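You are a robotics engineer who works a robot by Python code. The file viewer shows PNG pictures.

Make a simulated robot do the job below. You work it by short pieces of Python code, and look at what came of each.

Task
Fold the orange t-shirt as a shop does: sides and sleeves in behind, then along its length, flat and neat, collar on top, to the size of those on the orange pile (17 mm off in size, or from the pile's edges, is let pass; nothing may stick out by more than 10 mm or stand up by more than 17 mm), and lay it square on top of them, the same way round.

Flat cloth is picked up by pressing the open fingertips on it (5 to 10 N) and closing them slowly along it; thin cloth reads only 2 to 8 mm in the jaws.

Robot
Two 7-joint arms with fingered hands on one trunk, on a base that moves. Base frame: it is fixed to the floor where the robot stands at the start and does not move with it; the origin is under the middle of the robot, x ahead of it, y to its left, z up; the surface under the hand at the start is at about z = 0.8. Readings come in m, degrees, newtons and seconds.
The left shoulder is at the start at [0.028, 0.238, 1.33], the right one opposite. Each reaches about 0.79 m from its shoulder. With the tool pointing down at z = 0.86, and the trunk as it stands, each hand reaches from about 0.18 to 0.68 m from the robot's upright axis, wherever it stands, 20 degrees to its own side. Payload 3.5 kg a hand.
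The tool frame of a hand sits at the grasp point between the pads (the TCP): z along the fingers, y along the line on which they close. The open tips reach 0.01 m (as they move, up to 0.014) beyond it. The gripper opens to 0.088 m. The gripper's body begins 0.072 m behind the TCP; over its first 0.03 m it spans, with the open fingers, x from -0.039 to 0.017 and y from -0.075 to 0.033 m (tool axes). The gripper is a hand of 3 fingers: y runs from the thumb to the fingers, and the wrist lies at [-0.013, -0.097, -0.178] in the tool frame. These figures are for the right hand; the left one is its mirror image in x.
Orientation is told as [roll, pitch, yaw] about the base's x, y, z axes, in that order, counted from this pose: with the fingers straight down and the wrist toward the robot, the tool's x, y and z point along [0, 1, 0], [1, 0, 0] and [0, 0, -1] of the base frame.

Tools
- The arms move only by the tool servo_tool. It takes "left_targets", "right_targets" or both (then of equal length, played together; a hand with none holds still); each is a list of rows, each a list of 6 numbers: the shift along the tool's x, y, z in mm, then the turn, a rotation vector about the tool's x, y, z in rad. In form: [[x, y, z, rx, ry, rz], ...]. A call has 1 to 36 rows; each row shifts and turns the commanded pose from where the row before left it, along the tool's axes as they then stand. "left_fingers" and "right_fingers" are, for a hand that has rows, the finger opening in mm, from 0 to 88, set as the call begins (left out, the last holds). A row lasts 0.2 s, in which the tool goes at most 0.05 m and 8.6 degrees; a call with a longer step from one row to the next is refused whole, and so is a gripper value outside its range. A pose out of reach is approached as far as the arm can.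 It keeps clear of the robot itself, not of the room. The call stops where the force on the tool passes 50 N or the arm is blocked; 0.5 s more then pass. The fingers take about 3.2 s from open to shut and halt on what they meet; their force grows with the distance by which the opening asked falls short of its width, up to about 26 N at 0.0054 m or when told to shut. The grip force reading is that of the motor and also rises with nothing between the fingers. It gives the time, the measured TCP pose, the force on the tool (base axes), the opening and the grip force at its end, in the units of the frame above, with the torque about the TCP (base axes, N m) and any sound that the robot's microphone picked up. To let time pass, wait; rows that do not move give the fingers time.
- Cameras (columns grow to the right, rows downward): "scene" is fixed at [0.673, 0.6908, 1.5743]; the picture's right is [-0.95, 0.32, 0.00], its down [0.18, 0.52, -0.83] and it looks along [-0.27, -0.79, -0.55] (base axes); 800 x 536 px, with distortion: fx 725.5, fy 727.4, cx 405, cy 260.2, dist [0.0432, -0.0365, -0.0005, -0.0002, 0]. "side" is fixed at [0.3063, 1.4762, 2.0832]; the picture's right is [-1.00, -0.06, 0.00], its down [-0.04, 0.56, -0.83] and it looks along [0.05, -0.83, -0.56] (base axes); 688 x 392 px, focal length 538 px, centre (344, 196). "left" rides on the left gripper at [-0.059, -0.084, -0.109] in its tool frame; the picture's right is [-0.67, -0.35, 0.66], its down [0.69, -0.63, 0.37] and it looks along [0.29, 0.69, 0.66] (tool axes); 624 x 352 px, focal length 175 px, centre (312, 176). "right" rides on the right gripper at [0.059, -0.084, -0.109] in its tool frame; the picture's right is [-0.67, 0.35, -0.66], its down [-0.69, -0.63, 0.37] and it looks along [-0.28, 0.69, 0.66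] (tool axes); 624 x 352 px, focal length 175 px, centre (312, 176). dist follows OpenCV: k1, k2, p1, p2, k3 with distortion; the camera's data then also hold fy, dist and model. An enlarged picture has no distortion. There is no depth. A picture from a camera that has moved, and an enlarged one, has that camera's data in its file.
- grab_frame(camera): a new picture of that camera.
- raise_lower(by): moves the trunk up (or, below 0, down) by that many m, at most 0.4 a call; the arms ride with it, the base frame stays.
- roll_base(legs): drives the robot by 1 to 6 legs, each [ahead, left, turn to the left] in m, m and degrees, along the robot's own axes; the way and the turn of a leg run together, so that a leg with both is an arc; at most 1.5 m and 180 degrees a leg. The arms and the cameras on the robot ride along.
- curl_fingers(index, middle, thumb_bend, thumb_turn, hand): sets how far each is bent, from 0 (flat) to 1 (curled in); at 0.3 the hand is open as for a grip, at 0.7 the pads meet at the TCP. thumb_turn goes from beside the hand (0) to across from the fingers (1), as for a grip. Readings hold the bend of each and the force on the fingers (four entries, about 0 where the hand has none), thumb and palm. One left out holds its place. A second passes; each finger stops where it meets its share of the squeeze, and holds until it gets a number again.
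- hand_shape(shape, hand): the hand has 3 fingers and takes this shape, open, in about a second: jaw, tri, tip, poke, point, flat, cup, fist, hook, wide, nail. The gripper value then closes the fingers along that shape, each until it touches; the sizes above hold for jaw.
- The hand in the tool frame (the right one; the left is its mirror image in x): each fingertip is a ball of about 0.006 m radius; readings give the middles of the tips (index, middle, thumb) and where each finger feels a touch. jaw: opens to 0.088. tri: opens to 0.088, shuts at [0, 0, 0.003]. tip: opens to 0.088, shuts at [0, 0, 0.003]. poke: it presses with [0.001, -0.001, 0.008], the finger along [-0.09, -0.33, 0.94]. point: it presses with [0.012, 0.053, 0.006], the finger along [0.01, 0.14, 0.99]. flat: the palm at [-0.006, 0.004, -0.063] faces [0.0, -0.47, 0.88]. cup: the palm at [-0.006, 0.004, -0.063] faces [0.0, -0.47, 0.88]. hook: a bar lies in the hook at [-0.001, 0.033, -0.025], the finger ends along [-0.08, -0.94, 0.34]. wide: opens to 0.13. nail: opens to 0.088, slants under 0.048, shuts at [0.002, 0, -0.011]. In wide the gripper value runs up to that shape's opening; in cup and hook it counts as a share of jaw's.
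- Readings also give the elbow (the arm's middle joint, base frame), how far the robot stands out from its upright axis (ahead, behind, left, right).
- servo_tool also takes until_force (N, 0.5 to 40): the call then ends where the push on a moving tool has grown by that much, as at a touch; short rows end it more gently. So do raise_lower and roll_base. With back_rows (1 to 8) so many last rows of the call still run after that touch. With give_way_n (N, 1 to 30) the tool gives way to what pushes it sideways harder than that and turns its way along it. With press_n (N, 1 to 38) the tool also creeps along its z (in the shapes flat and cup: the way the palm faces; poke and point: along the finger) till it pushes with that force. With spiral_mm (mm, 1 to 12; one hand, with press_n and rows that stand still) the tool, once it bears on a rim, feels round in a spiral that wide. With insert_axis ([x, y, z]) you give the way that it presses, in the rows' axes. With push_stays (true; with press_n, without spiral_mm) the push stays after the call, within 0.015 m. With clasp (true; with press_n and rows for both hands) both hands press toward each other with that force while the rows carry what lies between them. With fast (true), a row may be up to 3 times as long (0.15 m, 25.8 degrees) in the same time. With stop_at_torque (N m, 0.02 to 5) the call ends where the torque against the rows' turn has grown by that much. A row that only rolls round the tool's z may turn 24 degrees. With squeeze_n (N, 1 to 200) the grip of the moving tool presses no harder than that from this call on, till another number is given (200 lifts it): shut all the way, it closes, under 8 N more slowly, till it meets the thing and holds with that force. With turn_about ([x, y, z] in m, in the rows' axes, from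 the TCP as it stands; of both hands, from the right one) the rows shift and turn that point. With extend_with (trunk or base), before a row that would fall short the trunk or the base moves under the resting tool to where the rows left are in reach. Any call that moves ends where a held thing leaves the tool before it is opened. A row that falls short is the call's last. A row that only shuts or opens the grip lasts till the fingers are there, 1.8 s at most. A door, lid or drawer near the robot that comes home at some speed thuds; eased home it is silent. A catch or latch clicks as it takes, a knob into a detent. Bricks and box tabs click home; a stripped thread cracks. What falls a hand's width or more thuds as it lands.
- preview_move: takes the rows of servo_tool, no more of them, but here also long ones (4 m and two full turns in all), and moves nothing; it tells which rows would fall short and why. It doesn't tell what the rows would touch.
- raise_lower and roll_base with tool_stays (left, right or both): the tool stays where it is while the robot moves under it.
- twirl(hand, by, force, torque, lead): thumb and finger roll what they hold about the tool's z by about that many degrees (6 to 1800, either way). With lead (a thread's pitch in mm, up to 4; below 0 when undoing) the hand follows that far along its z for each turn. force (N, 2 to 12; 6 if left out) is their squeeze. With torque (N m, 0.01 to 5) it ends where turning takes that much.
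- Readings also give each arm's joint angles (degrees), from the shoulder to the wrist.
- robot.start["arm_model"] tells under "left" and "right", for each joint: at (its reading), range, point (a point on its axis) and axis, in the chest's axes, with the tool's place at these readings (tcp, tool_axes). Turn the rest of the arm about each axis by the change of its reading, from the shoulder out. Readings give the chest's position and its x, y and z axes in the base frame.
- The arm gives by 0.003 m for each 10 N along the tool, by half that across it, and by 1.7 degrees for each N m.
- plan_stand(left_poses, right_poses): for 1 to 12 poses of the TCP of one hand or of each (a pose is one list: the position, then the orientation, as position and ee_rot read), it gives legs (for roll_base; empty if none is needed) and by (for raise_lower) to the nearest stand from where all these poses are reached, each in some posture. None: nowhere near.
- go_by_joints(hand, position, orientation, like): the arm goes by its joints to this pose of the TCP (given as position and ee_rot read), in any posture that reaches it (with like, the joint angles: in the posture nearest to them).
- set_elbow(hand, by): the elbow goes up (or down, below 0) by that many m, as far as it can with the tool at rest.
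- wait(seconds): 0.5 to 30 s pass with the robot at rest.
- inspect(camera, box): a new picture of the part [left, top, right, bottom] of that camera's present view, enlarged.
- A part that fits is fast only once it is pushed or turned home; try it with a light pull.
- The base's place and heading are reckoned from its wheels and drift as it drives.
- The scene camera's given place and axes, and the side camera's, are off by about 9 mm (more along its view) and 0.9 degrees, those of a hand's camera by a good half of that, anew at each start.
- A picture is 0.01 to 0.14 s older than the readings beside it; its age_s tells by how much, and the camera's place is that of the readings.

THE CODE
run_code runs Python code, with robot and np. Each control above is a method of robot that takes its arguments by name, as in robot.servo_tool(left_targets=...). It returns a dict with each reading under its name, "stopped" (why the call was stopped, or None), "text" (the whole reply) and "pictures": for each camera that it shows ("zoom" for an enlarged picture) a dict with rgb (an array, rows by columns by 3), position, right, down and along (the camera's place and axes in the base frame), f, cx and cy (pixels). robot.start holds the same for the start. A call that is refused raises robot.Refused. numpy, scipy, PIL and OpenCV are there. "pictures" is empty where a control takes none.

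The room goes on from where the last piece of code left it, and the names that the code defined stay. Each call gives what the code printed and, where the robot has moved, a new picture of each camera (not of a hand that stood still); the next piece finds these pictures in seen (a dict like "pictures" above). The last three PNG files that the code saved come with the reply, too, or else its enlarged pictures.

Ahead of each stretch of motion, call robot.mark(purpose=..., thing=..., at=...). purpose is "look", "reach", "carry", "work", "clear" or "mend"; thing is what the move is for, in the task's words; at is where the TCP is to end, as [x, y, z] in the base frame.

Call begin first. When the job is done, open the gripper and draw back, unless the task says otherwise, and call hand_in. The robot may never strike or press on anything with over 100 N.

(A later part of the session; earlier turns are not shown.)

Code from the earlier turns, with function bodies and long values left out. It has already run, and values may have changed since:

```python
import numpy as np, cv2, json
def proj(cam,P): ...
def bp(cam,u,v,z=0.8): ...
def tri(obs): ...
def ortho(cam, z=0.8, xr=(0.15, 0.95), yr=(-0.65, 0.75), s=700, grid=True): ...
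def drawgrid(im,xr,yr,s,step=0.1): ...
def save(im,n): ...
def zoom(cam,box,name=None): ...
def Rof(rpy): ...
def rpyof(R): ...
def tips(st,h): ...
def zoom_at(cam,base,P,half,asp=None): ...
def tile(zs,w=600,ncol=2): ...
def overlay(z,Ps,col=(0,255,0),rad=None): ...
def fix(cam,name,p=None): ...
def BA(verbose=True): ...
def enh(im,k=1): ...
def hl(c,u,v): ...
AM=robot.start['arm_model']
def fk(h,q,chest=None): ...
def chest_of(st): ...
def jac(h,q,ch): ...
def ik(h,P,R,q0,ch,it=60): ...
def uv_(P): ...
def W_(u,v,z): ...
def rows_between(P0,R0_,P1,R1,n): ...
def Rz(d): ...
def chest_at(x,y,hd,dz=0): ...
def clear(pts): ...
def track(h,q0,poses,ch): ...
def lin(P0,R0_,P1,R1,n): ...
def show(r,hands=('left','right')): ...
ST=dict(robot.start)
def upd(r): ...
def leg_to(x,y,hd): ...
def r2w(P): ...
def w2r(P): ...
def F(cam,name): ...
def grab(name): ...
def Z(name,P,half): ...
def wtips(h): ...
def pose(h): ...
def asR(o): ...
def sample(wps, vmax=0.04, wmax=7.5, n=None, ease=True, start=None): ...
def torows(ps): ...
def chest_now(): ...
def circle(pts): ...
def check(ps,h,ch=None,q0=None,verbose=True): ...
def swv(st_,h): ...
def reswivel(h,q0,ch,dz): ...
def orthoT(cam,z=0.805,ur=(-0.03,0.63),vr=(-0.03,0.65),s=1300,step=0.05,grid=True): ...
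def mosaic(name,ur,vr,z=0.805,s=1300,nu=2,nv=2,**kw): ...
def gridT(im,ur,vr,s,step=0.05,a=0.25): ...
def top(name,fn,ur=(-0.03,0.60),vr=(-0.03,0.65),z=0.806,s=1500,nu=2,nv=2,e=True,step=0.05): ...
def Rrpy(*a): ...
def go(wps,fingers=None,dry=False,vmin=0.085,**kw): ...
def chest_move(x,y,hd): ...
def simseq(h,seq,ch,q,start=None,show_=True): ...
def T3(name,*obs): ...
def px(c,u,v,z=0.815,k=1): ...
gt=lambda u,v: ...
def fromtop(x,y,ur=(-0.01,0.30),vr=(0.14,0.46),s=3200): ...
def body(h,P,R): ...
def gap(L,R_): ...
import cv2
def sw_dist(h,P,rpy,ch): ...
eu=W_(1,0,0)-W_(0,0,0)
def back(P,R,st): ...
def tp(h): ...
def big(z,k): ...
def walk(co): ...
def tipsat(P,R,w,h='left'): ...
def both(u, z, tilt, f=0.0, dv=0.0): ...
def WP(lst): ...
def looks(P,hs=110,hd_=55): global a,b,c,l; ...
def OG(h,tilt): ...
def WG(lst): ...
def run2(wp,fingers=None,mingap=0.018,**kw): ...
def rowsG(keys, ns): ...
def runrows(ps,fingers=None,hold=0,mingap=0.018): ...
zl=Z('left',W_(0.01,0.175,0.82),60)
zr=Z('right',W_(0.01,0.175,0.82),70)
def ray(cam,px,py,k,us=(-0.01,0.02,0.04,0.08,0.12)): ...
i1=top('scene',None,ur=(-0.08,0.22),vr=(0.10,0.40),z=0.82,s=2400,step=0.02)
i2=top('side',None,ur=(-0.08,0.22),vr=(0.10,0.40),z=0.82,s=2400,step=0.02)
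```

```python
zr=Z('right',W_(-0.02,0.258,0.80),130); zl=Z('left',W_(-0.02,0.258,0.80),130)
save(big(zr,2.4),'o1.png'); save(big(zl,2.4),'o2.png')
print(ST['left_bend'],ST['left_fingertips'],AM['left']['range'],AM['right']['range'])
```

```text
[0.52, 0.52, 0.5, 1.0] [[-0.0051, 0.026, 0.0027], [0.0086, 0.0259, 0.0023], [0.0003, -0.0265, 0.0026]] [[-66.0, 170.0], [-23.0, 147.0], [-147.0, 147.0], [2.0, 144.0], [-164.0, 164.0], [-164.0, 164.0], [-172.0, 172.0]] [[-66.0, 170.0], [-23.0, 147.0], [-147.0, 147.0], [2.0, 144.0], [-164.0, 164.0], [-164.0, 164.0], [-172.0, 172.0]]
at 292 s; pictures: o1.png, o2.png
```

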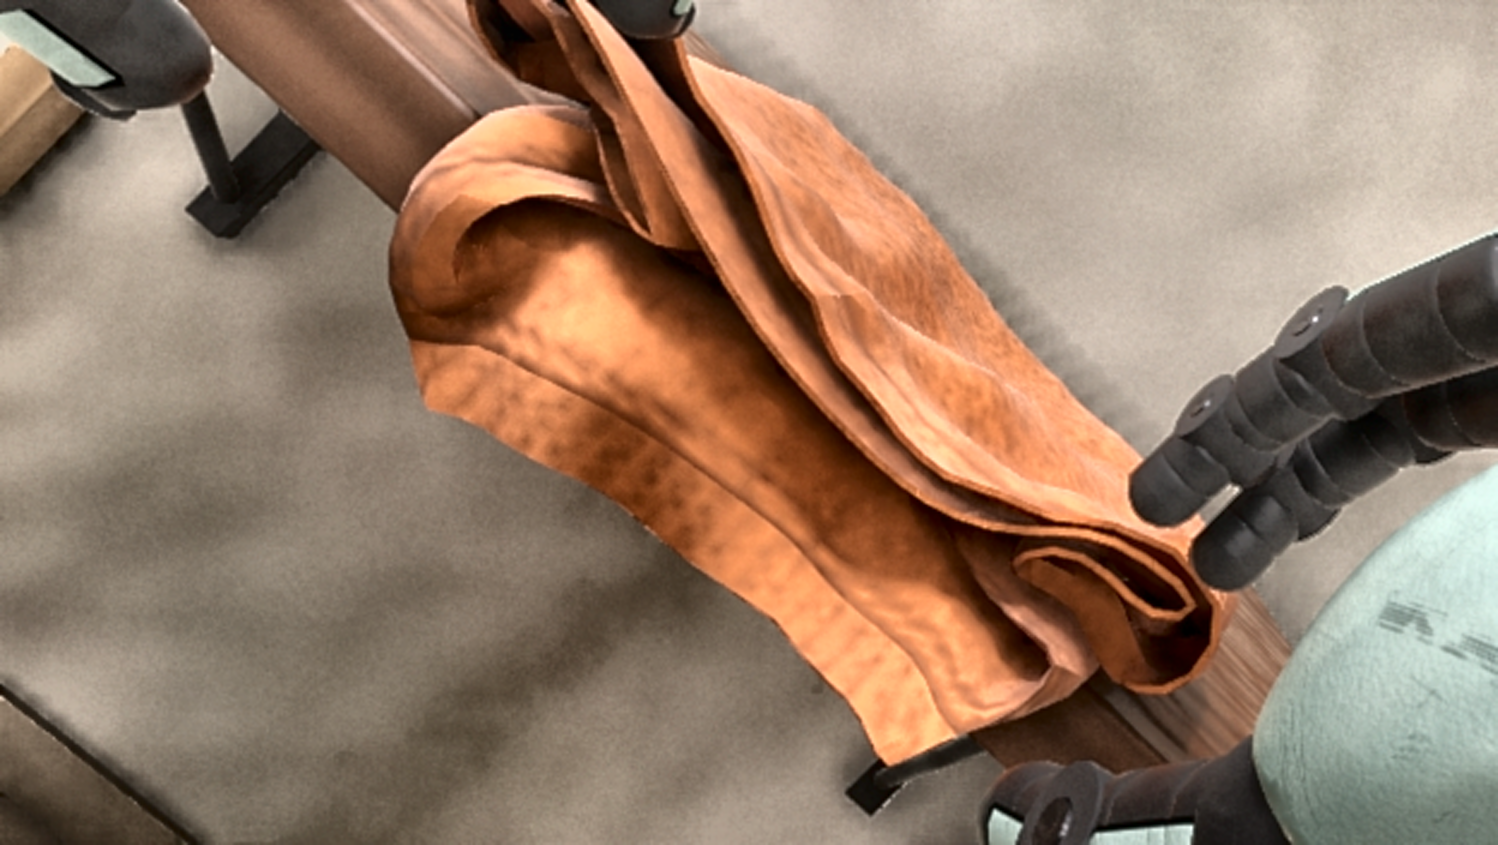

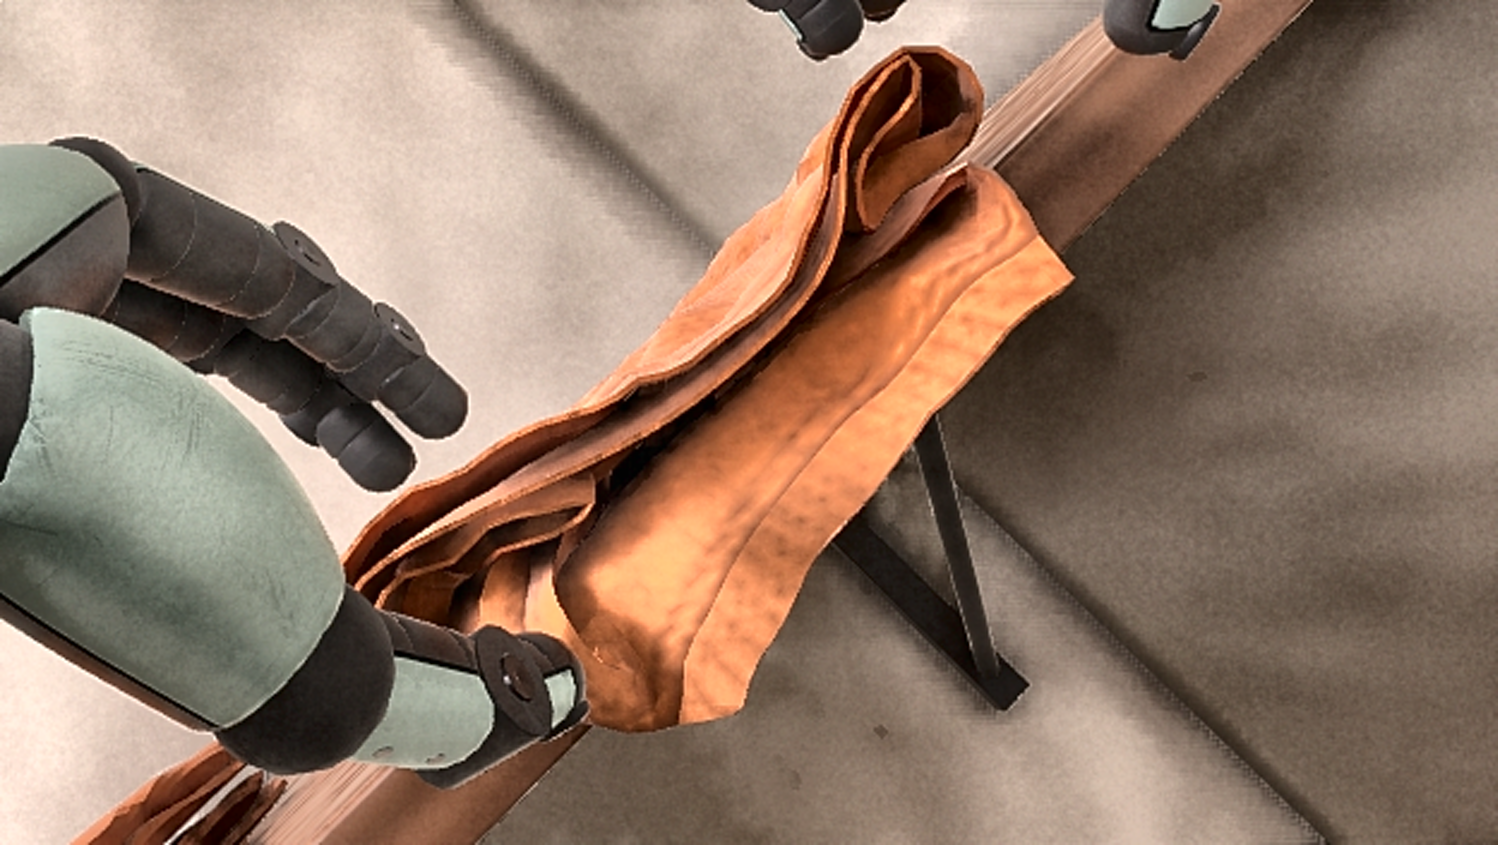

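```python
k=2.4
T3('neckL',(zr,427,408,k),(zl,742,712,k)); T3('neckR',(zr,888,765,k),(zl,1074,278,k))
T3('seamL',(zr,410,340,k),(zl,679,724,k)); T3('seamR',(zr,958,735,k),(zl,1042,235,k))
T3('shR',(zr,1052,668,k),(zl,967,168,k))
T3('inner fold R',(zr,1190,612,k),(zl,912,57,k)); T3('flap tip R',(zr,1017,570,k),(zl,868,230,k))
T3('flap tip L',(zr,647,230,k),(zl,594,503,k))
def curve(camA,A,camB,B,k):
    B=np.array(B,float); Bs=np.vstack([B[i]+(B[i+1]-B[i])*t for i in range(len(B)-1) for t in np.linspace(0,1,30)])
    for p in A:
        best=None
        for q in Bs:
            P,e=tri([(camA,p[0]/k,p[1]/k),(camB,q[0]/k,q[1]/k)])
            if best is None or np.sum(e)<best[0]: best=(np.sum(e),P)
        print(p,uv_(best[1]),round(best[1][2],4),round(best[0],4))
curve(zr,[(480,432),(560,472),(620,505),(700,572),(775,622),(830,685)],zl,[(742,712),(755,668),(790,605),(820,555),(870,498),(935,412),(975,372),(1015,325),(1074,278)],k)
for p in ((1170,692),(1215,650),(1232,600)): print(p,ray(zr,*p,k,us=(-0.025,0.0,0.03,0.07)))
for p in ((330,150),(395,210)): print('table lower edge',ray(zr,*p,k,us=(0.0,)))
for p in ((420,60),(478,118)): print('table upper edge',ray(zr,*p,k,us=(0.0,)))
```

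```text
Traceback (most recent call last):
  File "code172", line 2, in <module>
    T3('neckL',(zr,427,408,k),(zl,742,712,k)); T3('neckR',(zr,888,765,k),(zl,1074,278,k))
    ~~^^^^^^^^^^^^^^^^^^^^^^^^^^^^^^^^^^^^^^^
  File "code65", line 2, in T3
    p,e=tri([(c,u/k,v/k) for c,u,v,k in obs]); print(name,uv_(p),'z %.4f'%p[2],e); return p
        ~~~^^^^^^^^^^^^^^^^^^^^^^^^^^^^^^^^^^
  File "code2", line 22, in tri
    d=ray(cam,u,v); M=np.eye(3)-np.outer(d,d); A+=M; b+=M@cam['position']
TypeError: ray() missing 1 required positional argument: 'k'
at 292 s; pictures: none, as the robot has not moved
```

```python
rayu=ray
def ray(cam,u,v):
    x=(u-cam['cx'])/cam['f']; y=(v-cam['cy'])/cam.get('fy',cam['f'])
    if 'dist' in cam and cam['dist'] is not None:
        p=cv2.undistortPoints(np.array([[[x,y]]],float),np.eye(3),np.array(cam['dist'],float))[0,0]; x,y=p
    d=cam['along']+x*cam['right']+y*cam['down']; return d/np.linalg.norm(d)
k=2.4
T3('neckL',(zr,427,408,k),(zl,742,712,k)); T3('neckR',(zr,888,765,k),(zl,1074,278,k))
T3('seamL',(zr,410,340,k),(zl,679,724,k)); T3('seamR',(zr,958,735,k),(zl,1042,235,k))
T3('shR',(zr,1052,668,k),(zl,967,168,k))
T3('inner fold R',(zr,1190,612,k),(zl,912,57,k)); T3('flap tip R',(zr,1017,570,k),(zl,868,230,k))
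T3('flap tip L',(zr,647,230,k),(zl,594,503,k))
def curve3(camA,A,camB,B,k):
    B=np.array(B,float); Bs=np.vstack([B[i]+(B[i+1]-B[i])*t for i in range(len(B)-1) for t in np.linspace(0,1,30)])
    for p in A:
        best=None
        for q in Bs:
            P,e=tri([(camA,p[0]/k,p[1]/k),(camB,q[0]/k,q[1]/k)])
            if best is None or np.sum(e)<best[0]: best=(np.sum(e),P)
        print(p,uv_(best[1]),round(best[1][2],4),round(best[0],4))
curve3(zr,[(480,432),(560,472),(620,505),(700,572),(775,622),(830,685)],zl,[(742,712),(755,668),(790,605),(820,555),(870,498),(935,412),(975,372),(1015,325),(1074,278)],k)
for p in ((1170,692),(1215,650),(1232,600)): print(p,rayu(zr,*p,k,us=(-0.025,0.0,0.03,0.07)))
for p in ((330,150),(395,210)): print('table lower edge',rayu(zr,*p,k,us=(0.0,)))
for p in ((420,60),(478,118)): print('table upper edge',rayu(zr,*p,k,us=(0.0,)))
```

```text
neckL [-0.018  0.3  ] z 0.7620 [0.001 0.001]
neckR [-0.042  0.201] z 0.7806 [0. 0.]
seamL [-0.017  0.31 ] z 0.7683 [0.001 0.001]
seamR [-0.036  0.195] z 0.7892 [0.001 0.001]
shR [-0.029  0.191] z 0.8072 [0. 0.]
inner fold R [-0.028  0.18 ] z 0.8312 [0. 0.]
flap tip R [-0.01   0.205] z 0.8111 [0. 0.]
flap tip L [-0.022  0.293] z 0.8117 [0.001 0.001]
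(480, 432) [-0.002  0.297] 0.7574 0.0
(560, 472) [-0.014  0.278] 0.7679 0.0
(620, 505) [-0.013  0.266] 0.7702 0.0
(700, 572) [-0.018  0.247] 0.7733 0.0
(775, 622) [-0.016  0.231] 0.7745 0.0
(830, 685) [-0.028  0.216] 0.7782 0.0
(1170, 692) [[-0.025, 0.171, 0.818], [0.0, 0.163, 0.812], [0.03, 0.154, 0.806], [0.07, 0.141, 0.797]]
(1215, 650) [[-0.025, 0.171, 0.829], [0.0, 0.163, 0.825], [0.03, 0.153, 0.82], [0.07, 0.14, 0.814]]
(1232, 600) [[-0.025, 0.175, 0.838], [0.0, 0.168, 0.835], [0.03, 0.159, 0.832], [0.07, 0.147, 0.828]]
table lower edge [[0.0, 0.351, 0.778]]
table lower edge [[0.0, 0.336, 0.778]]
table upper edge [[0.0, 0.351, 0.802]]
table upper edge [[0.0, 0.337, 0.801]]
at 292 s; pictures: none, as the robot has not moved
```

```python
robot.mark(purpose='reach',thing='orange t-shirt, collar end with all layers',at=[float(x) for x in W_(0.0,0.256,0.82)])
r=upd(robot.curl_fingers(index=0.08,middle=0.08,thumb_bend=0.64,hand='right')); show(r)
print(ST['right_bend'],ST['right_fingertips'],tp('right'))
a=Z('scene',W_(-0.08,0.2,0.85),60); c=Z('side',W_(-0.08,0.2,0.85),33)
save(big(a,1.5),'o1.png'); save(big(c,1.8),'o2.png')
```

```text
t 293.5 stopped None base [-0.2434, 0.1685, -17.9] chest [-0.239, 0.169, 1.1714]
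left [0.1419, -0.044, 0.8242] [0.6, -51.2, -27.4] F [1.6, -2.1, 0.5] w 0.0406 g 0.0 ff [0.1, 0.1, 0.0, 0.1, 0.1, 0.0] q [51.2, 9.9, -93.2, 90.2, -10.1, -110.0, 139.1] el [0.078, 0.309, 0.951] el_v 0.661
right [0.1303, -0.165, 0.8283] [2.1, -43.0, 3.4] F [1.1, -1.2, -0.2] w 0.0723 g 0.0 ff [0.0, 0.1, 0.0, 0.0, 0.0, 0.0] q [-5.3, 27.3, -11.7, 113.2, 44.2, -17.2, -10.5] el [-0.348, -0.187, 0.898] el_v 0.13
   left_mean force : [1.6, -2.08, 0.51]
   right_mean force : [0.92, -1.09, -0.11]
   stops so far : 1
[0.09, 0.12, 0.64, 1.0] [[0.0074, 0.073, -0.0105], [-0.0091, 0.0746, -0.0051], [0.0007, -0.0133, 0.0035]] [[-0.0291, 0.2082, 0.886], [-0.0215, 0.1929, 0.8827], [-0.081, 0.1944, 0.8167]]
at 293 s; pictures: scene, right, side, o1.png, o2.png
```

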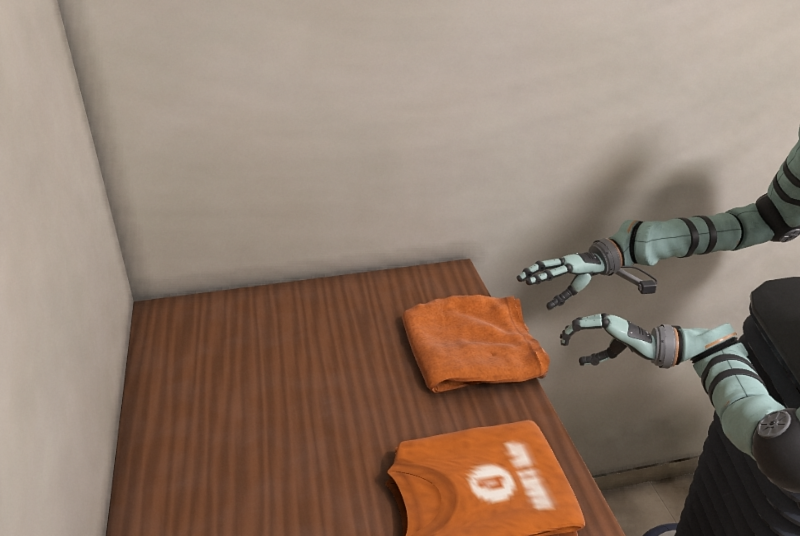

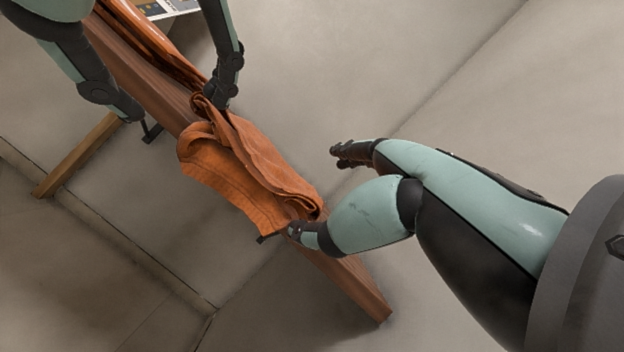

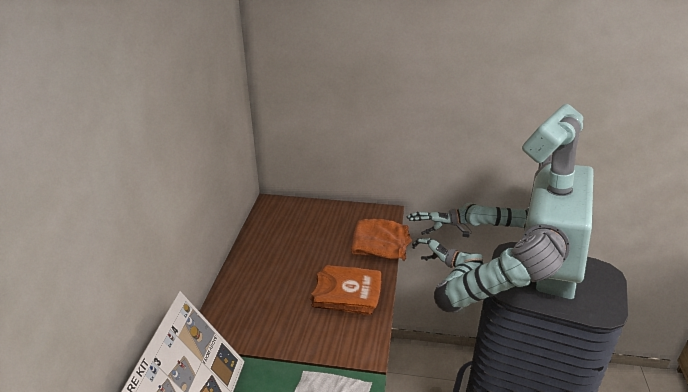

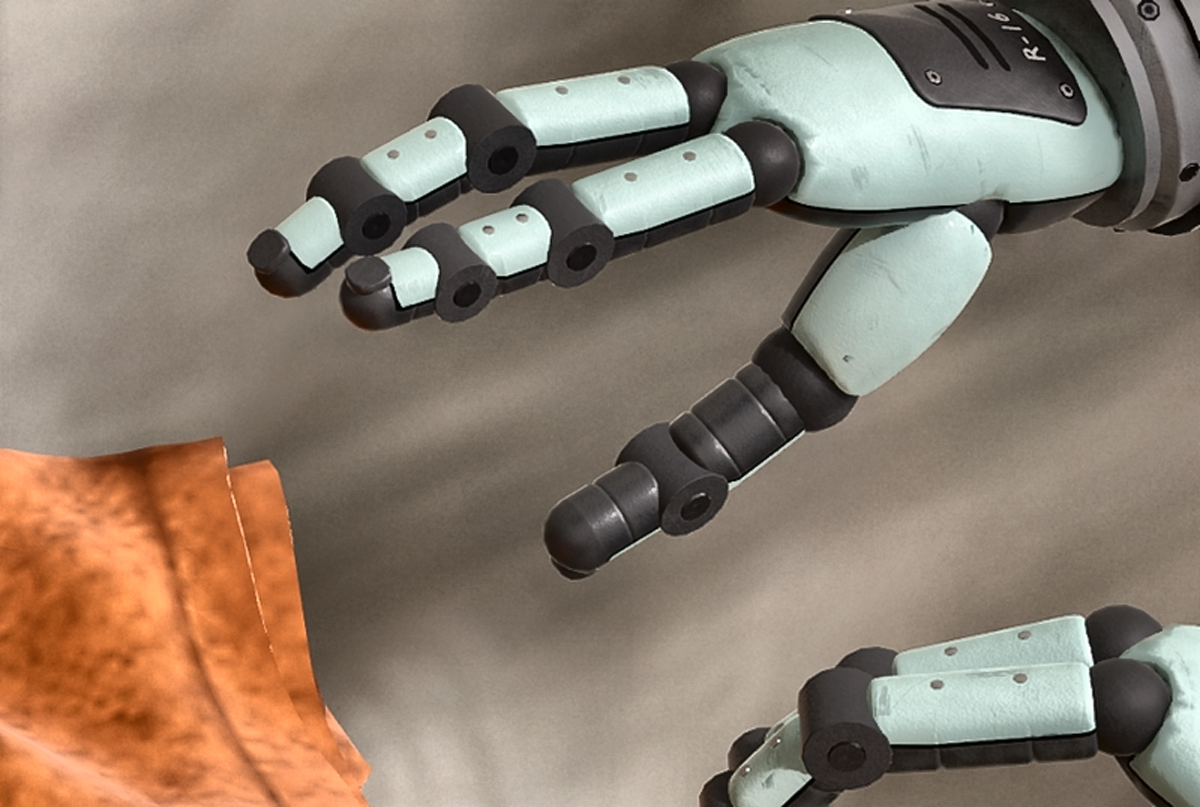

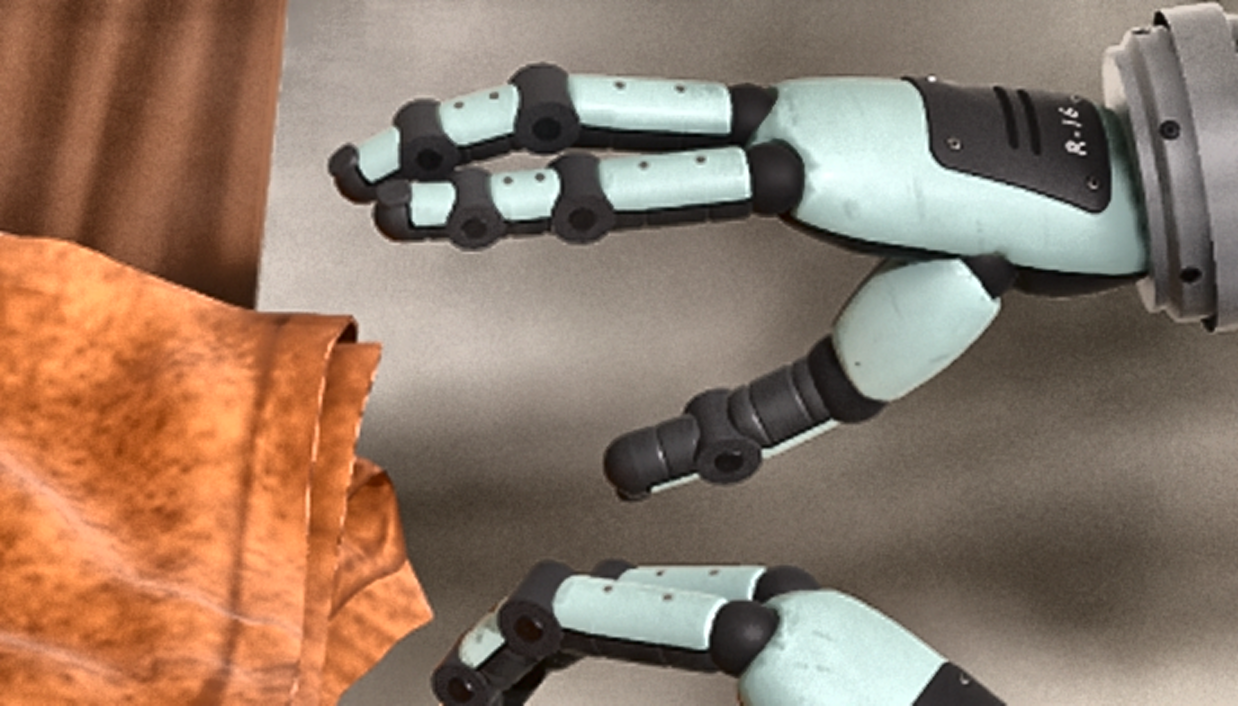

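```python
r=upd(robot.curl_fingers(index=0.0,middle=0.0,thumb_bend=0.56,hand='right'))
print(ST['right_bend'],ST['right_fingertips'],tp('right'))
def byThumb(h,T,tilt,w=None):
    R=OG(h,tilt); t_=np.array(ST[h+'_fingertips'][2]) if w is None else np.array([0,-(w/2000+0.0062),0.0015])
    return (W_(*T)-R@t_,R)
Lp=[byThumb('left',T,t_,82) for T,t_ in (((-0.075,0.312,0.765),70),((-0.045,0.308,0.751),80),((-0.008,0.306,0.751),80))]
Rp=[byThumb('right',T,t_) for T,t_ in (((-0.078,0.196,0.79),42),((-0.06,0.196,0.769),41),((-0.031,0.196,0.768),41))]
for h,ps in (('left',Lp),('right',Rp)):
    simseq(h,ps,chest_now(),ST[h+'_joint angles'])
for a_,b_ in zip(Lp,Rp): print(gap(a_,b_), tipsat(*a_,82,'left'), [np.round(list(uv_(p))+[p[2]],3).tolist() for p in [b_[0]+b_[1]@np.array(t_) for t_ in ST['right_fingertips']]])
sp=sample({'left':Lp,'right':Rp},0.02,6)
print(robot.preview_move(left_targets=torows(sp['left']),right_targets=torows(sp['right']))['text'][:600])
```

```text
[0.0, 0.01, 0.69, 1.0] [[0.0102, 0.0804, -0.0213], [-0.0096, 0.0891, -0.0163], [0.0038, -0.0224, 0.003]] [[-0.0314, 0.2102, 0.899], [-0.0184, 0.1923, 0.9007], [-0.0885, 0.1963, 0.8109]]
   l [-0.062  0.301] 0.809 [ 20. -67. -44.] q [  50.    1. -100.   66.  -23. -113.  149.] err 0.0000 lim 23 el(u,v,z) [-0.195  0.623] 0.94 minv 0.623 sw -70
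   l [-0.04   0.297] 0.797 [ 43. -74. -66.] q [  49.   -7. -103.   45.  -30. -112.  158.] err 0.0001 lim 14 el(u,v,z) [-0.221  0.594] 0.94 minv 0.594 sw -75
   l [-0.003  0.295] 0.797 [ 43. -74. -66.] q [  51.   -9. -104.   35.  -30. -106.  162.] err 0.0001 lim 10 el(u,v,z) [-0.221  0.579] 0.95 minv 0.579 sw -81
   r [-0.063  0.194] 0.807 [  2. -42.   4.] q [ -2.  28. -14. 107.  44. -14. -12.] err 0.0000 lim 34 el(u,v,z) [-0.534  0.126] 0.90 minv 0.126 sw 38
   r [-0.045  0.194] 0.786 [  2. -41.   4.] q [  2.  28. -17. 101.  45. -11. -13.] err 0.0000 lim 40 el(u,v,z) [-0.513  0.123] 0.90 minv 0.123 sw 39
   r [-0.016  0.194] 0.785 [  2. -41.   4.] q [  7.  27. -18.  96.  45. -11. -13.] err 0.0000 lim 46 el(u,v,z) [-0.484  0.123] 0.89 minv 0.123 sw 38
(0.055, (14, 14)) [[-0.0469, 0.2841, 0.8506], [-0.0415, 0.2969, 0.8523], [-0.0741, 0.3117, 0.7648]] [[-0.02, 0.211, 0.877], [-0.007, 0.193, 0.879], [-0.078, 0.196, 0.79]]
(0.07, (14, 14)) [[-0.0322, 0.2801, 0.8402], [-0.0272, 0.2929, 0.8427], [-0.044, 0.3077, 0.751]] [[-0.0, 0.211, 0.855], [0.013, 0.193, 0.856], [-0.06, 0.196, 0.769]]
(0.069, (14, 14)) [[0.0048, 0.2781, 0.8402], [0.0098, 0.2909, 0.8427], [-0.007, 0.3057, 0.751]] [[0.029, 0.211, 0.854], [0.042, 0.193, 0.855], [-0.031, 0.196, 0.768]]
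every row is in reach
left fingertips at the last pose, as now bent (base frame): [[0.213, -0.083, 0.82], [0.219, -0.071, 0.823], [0.209, -0.065, 0.77]]
right fingertips at the last pose, as now bent (base frame): [[0.235, -0.158, 0.854], [0.246, -0.176, 0.856], [0.174, -0.167, 0.768]]
at 295 s; pictures: scene, right, side
```

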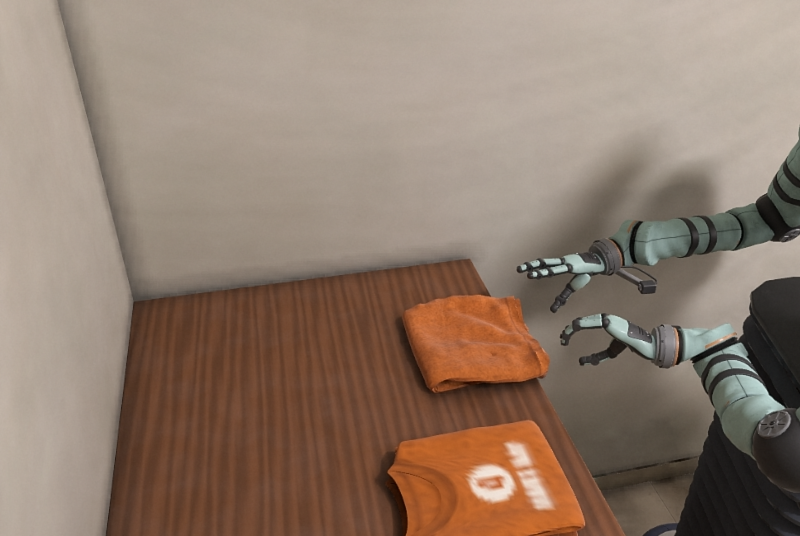

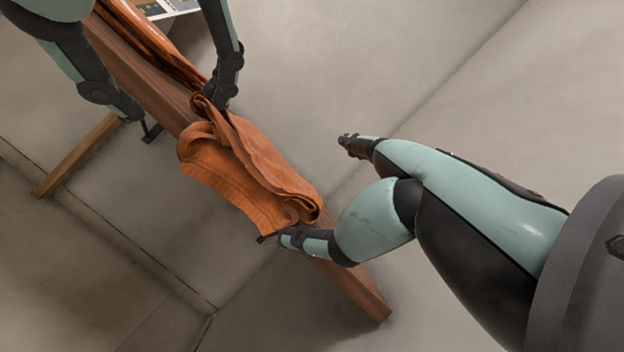

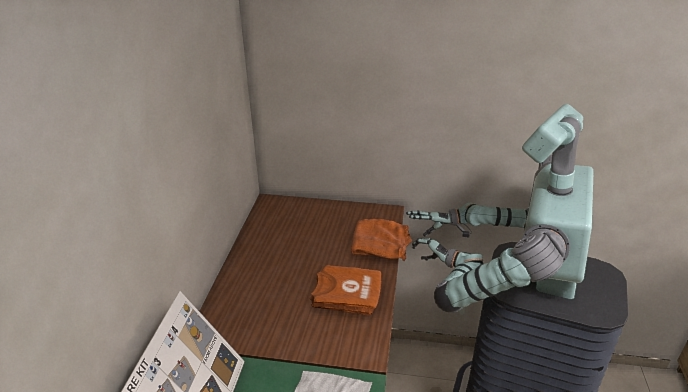

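```python
Lp=[byThumb('left',T,t_,85) for T,t_ in (((-0.085,0.314,0.768),66),((-0.05,0.308,0.750),76),((-0.008,0.305,0.750),77))]
Rp=[byThumb('right',T,t_) for T,t_ in (((-0.082,0.196,0.79),42),((-0.062,0.196,0.769),41),((-0.031,0.196,0.767),41))]
r=run2({'left':Lp,'right':Rp},fingers={'left':85},vmax=0.012,wmax=4)
print(tp('left'),tp('right'))
looks(W_(0.0,0.26,0.80))
```

```text
right rows 12 maxerr 0.0001 end q [  7.  27. -18.  96.  45. -11. -13.] elbow [-0.281 -0.2    0.895] min elbow v 0.123 worst-case v -0.009 swivel end 38
left rows 12 maxerr 0.0002 end q [  52.   -7. -103.   40.  -28. -105.  160.] elbow [0.032 0.238 0.949] min elbow v 0.586 worst-case v 0.359 swivel end -81
gap 0.039 every row is in reach
t 297.7 stopped None base [-0.2434, 0.1685, -17.9] chest [-0.2388, 0.1687, 1.1716]
left [0.2119, -0.0723, 0.7967] [34.3, -72.3, -57.9] F [2.3, -1.7, 0.8] w 0.0845 g 0.1 ff [0.0, 0.0, 0.0, 0.0, 0.0, 0.0] q [48.8, -5.3, -94.8, 42.3, -39.2, -101.1, 155.0] el [0.026, 0.248, 0.94] el_v 0.596
right [0.1881, -0.1708, 0.7846] [1.7, -41.7, 4.1] F [-0.5, 0.0, 1.7] w 0.0931 g 0.1 ff [0.0, 0.0, 0.0, 0.1, 0.0, 0.0] q [6.5, 27.5, -18.3, 96.2, 44.7, -9.8, -13.1] el [-0.286, -0.204, 0.897] el_v 0.118
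   left joints allow a turn about the tool's z of : [120.0, -10.0]
   right joints allow a turn about the tool's z of : [30.0, -260.0]
   stops so far : 1
[[0.0097, 0.2774, 0.8409], [0.0148, 0.29, 0.8438], [-0.0074, 0.3055, 0.7495]] [[0.028, 0.2104, 0.8542], [0.0403, 0.1929, 0.8564], [-0.0332, 0.1957, 0.7667]]
at 298 s; pictures: scene, right, left, side, o1.png, o3.png, o2.png
```

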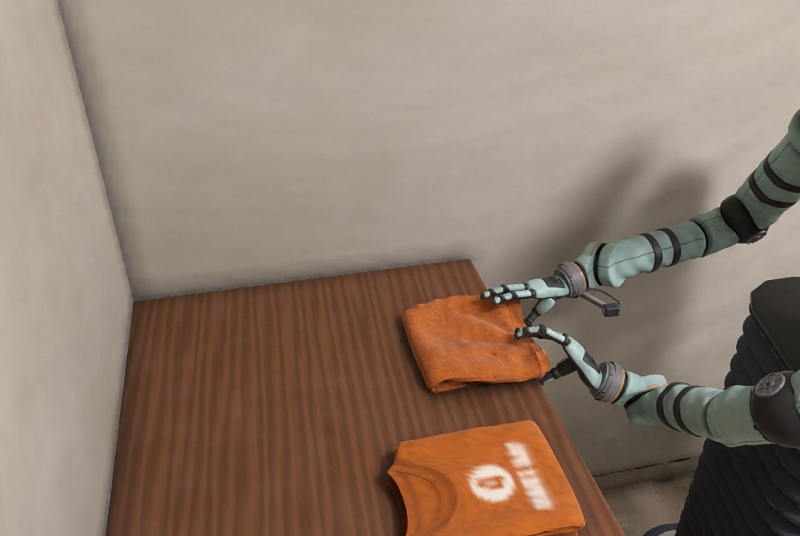

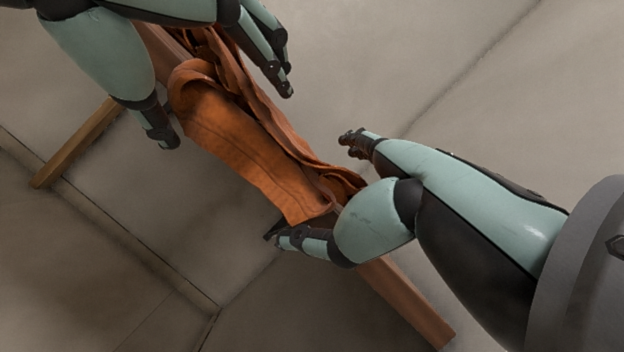

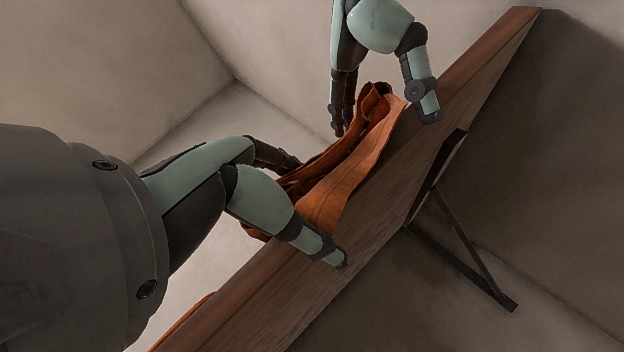

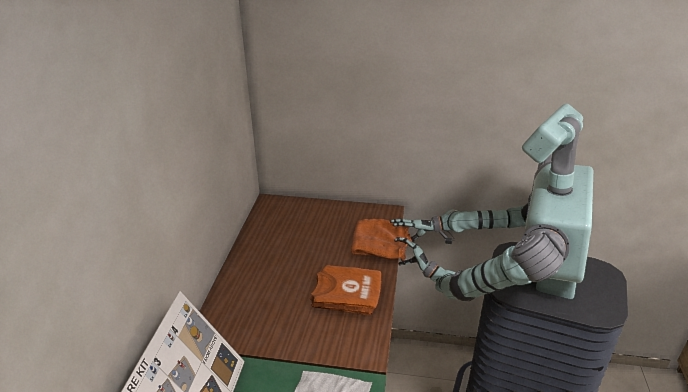

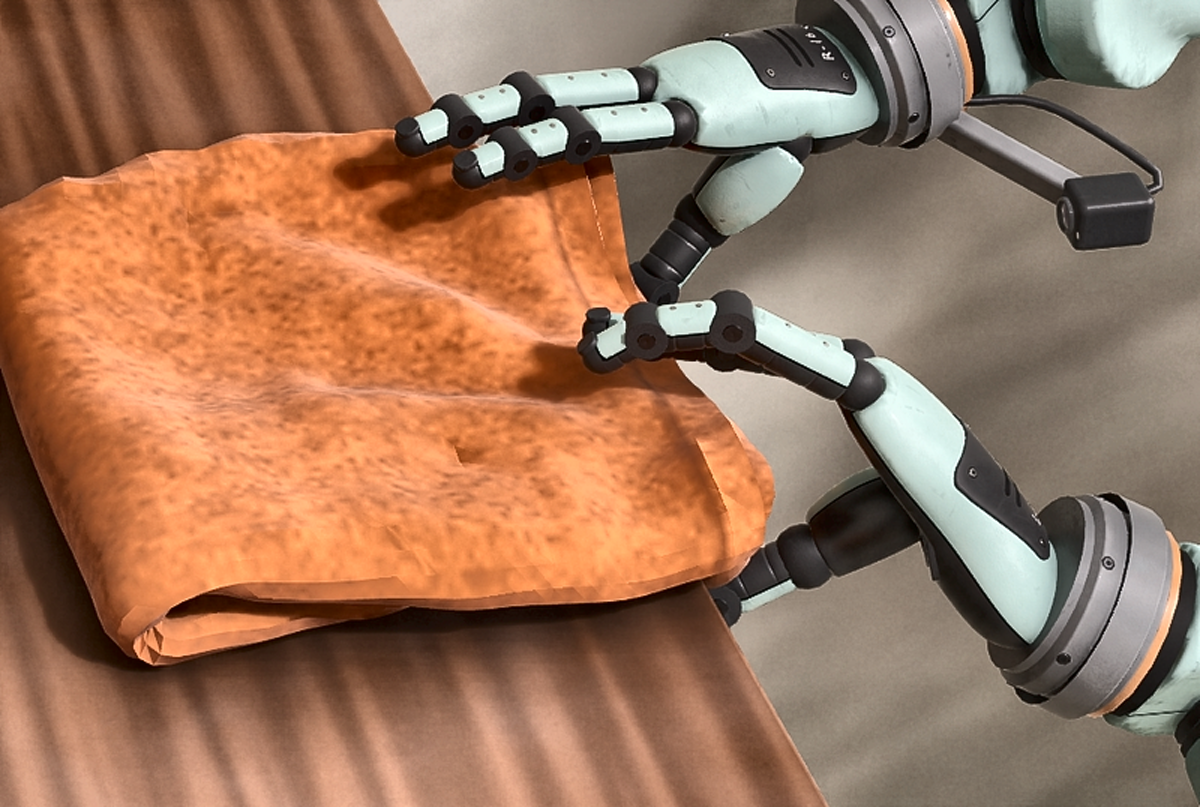

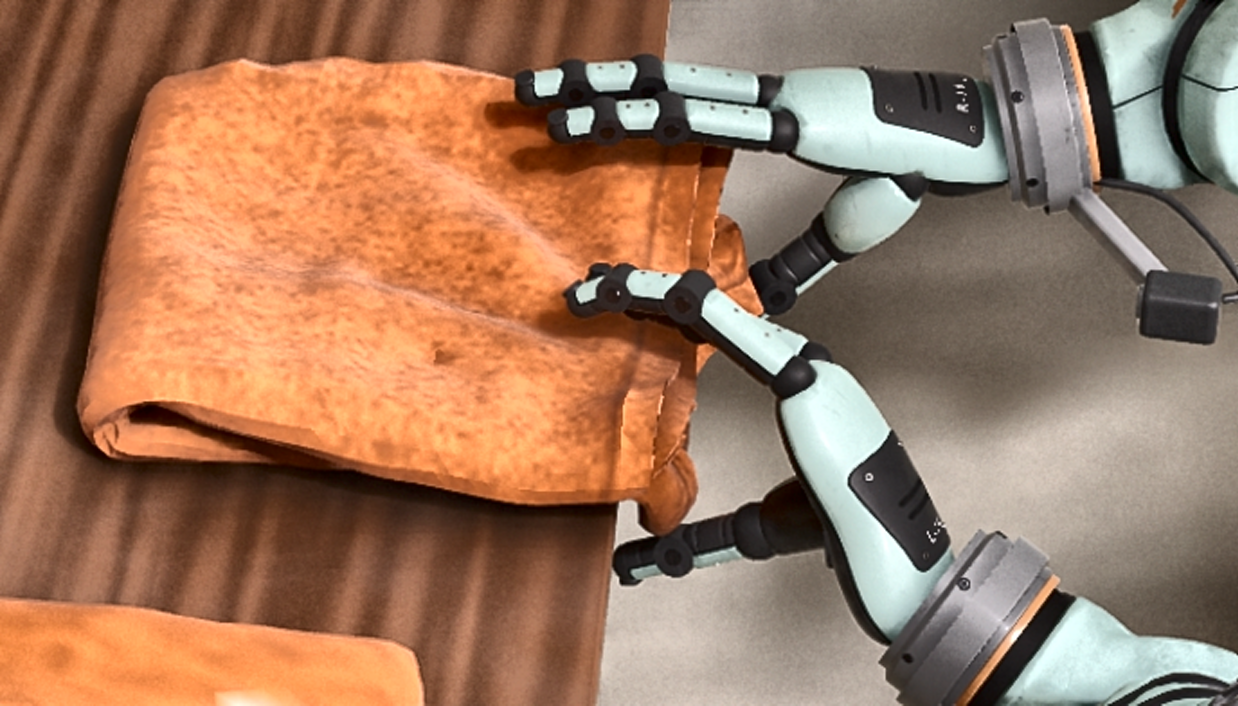

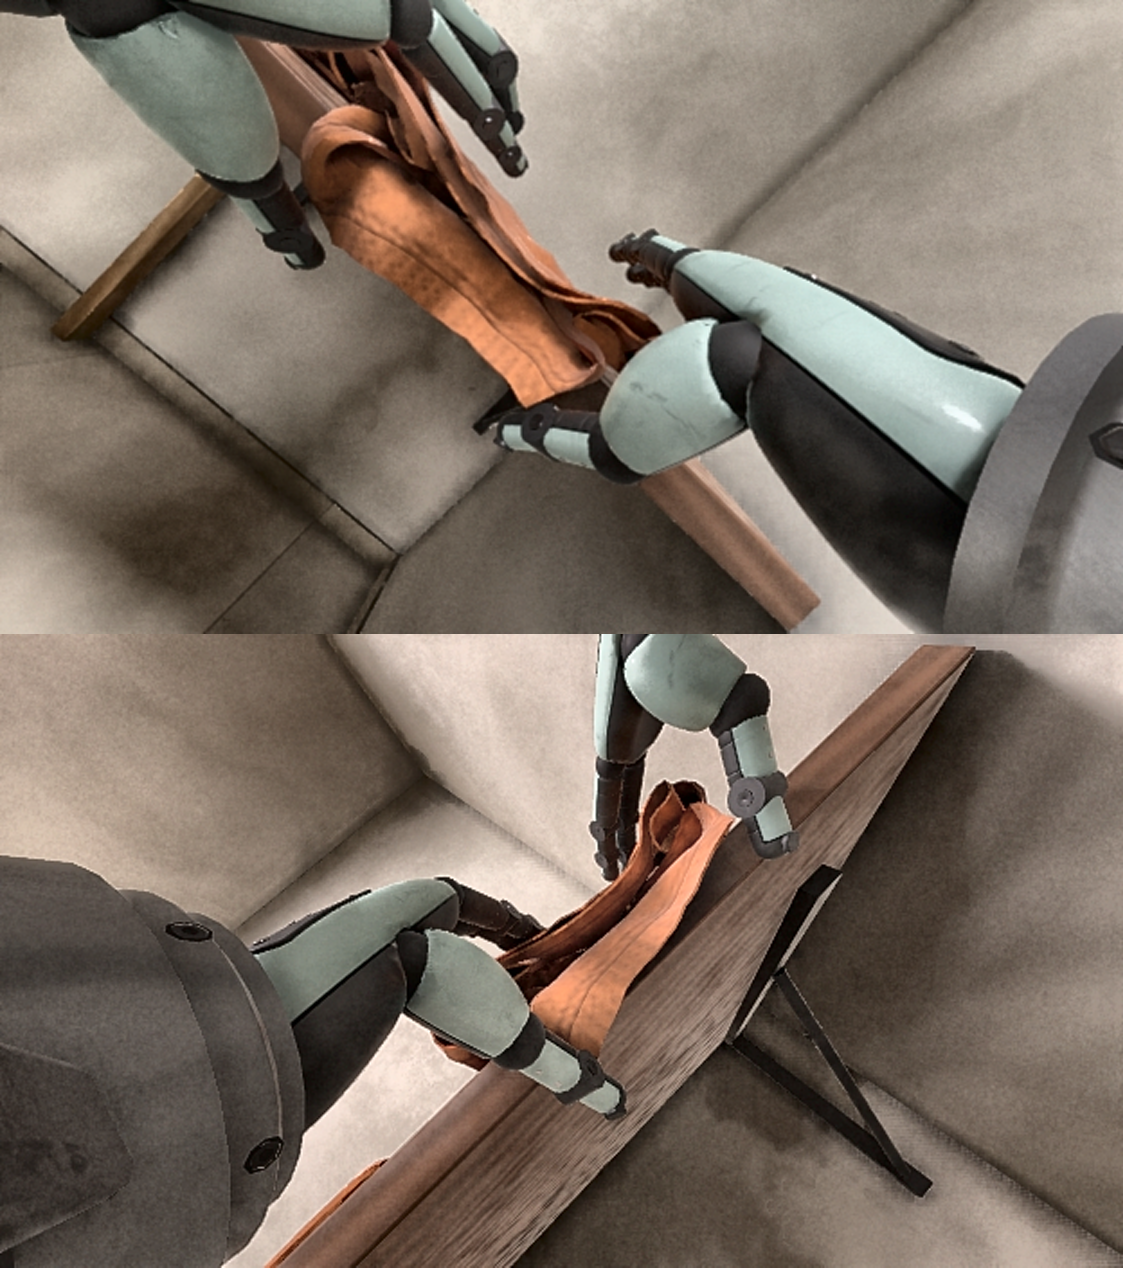

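```python
z1=Z('right',W_(-0.015,0.30,0.765),60); z3=Z('left',W_(-0.015,0.29,0.765),70)
save(np.vstack([big(z1,1.8),big(z3,1.8)]),'o1.png')
c=Z('side',W_(-0.015,0.31,0.77),22); save(big(c,1.5),'o2.png')
```

```text
at 298 s; pictures: o1.png, o2.png
```

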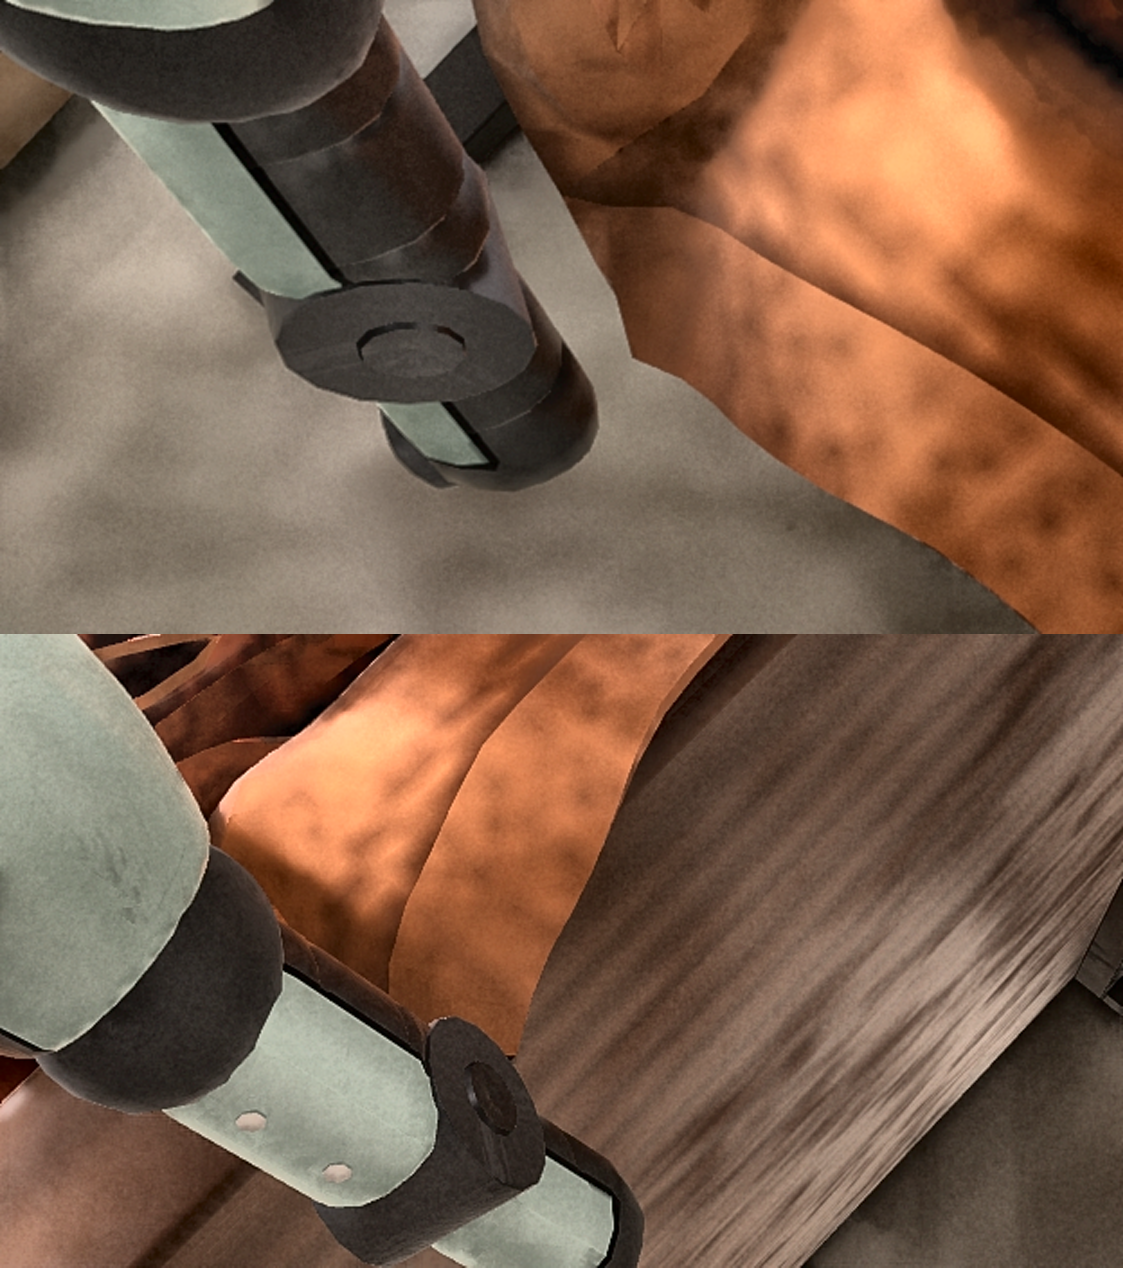

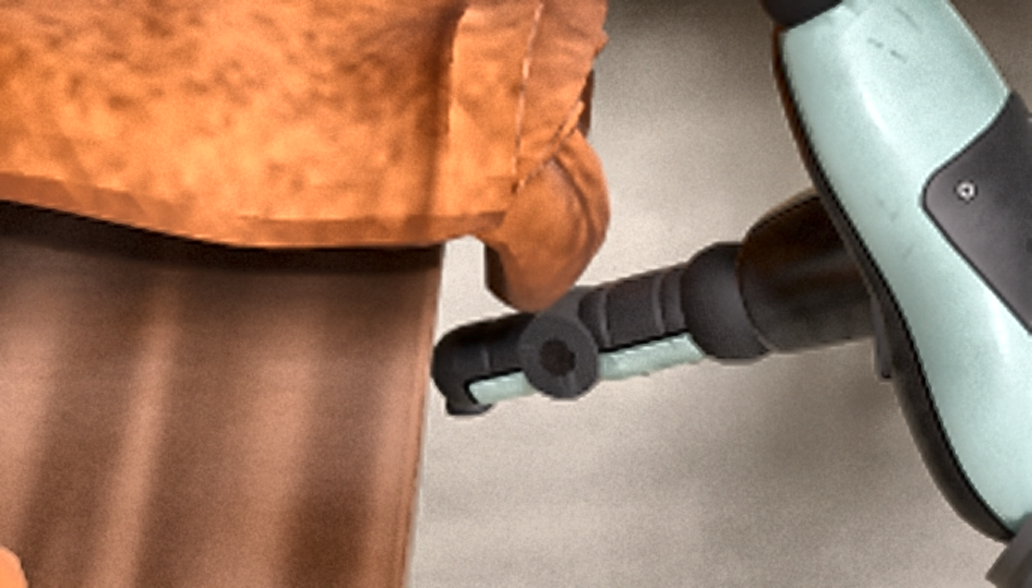

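```python
T3('neckL',(z1,633,357,1.8),(z3,517,1055-634,1.8))
T3('seam',(z1,680,208,1.8),(z3,392,965-634,1.8))
T3('seamL',(z1,565,198,1.8),(c,535,310,1.5))
T3('disc',(z1,412,352,1.8),(z3,492,1097-634,1.8))
zr=Z('right',W_(-0.035,0.2,0.78),60); zl=Z('left',W_(-0.035,0.2,0.78),50)
save(np.vstack([big(zr,1.8),big(zl,1.8)]),'o1.png')
```

```text
neckL [-0.008  0.299] z 0.7638 [0. 0.]
seam [-0.013  0.302] z 0.7763 [0. 0.]
seamL [-0.016  0.308] z 0.7696 [0.003 0.003]
disc [-0.023  0.302] z 0.7589 [0. 0.]
at 298 s; pictures: o1.png
```

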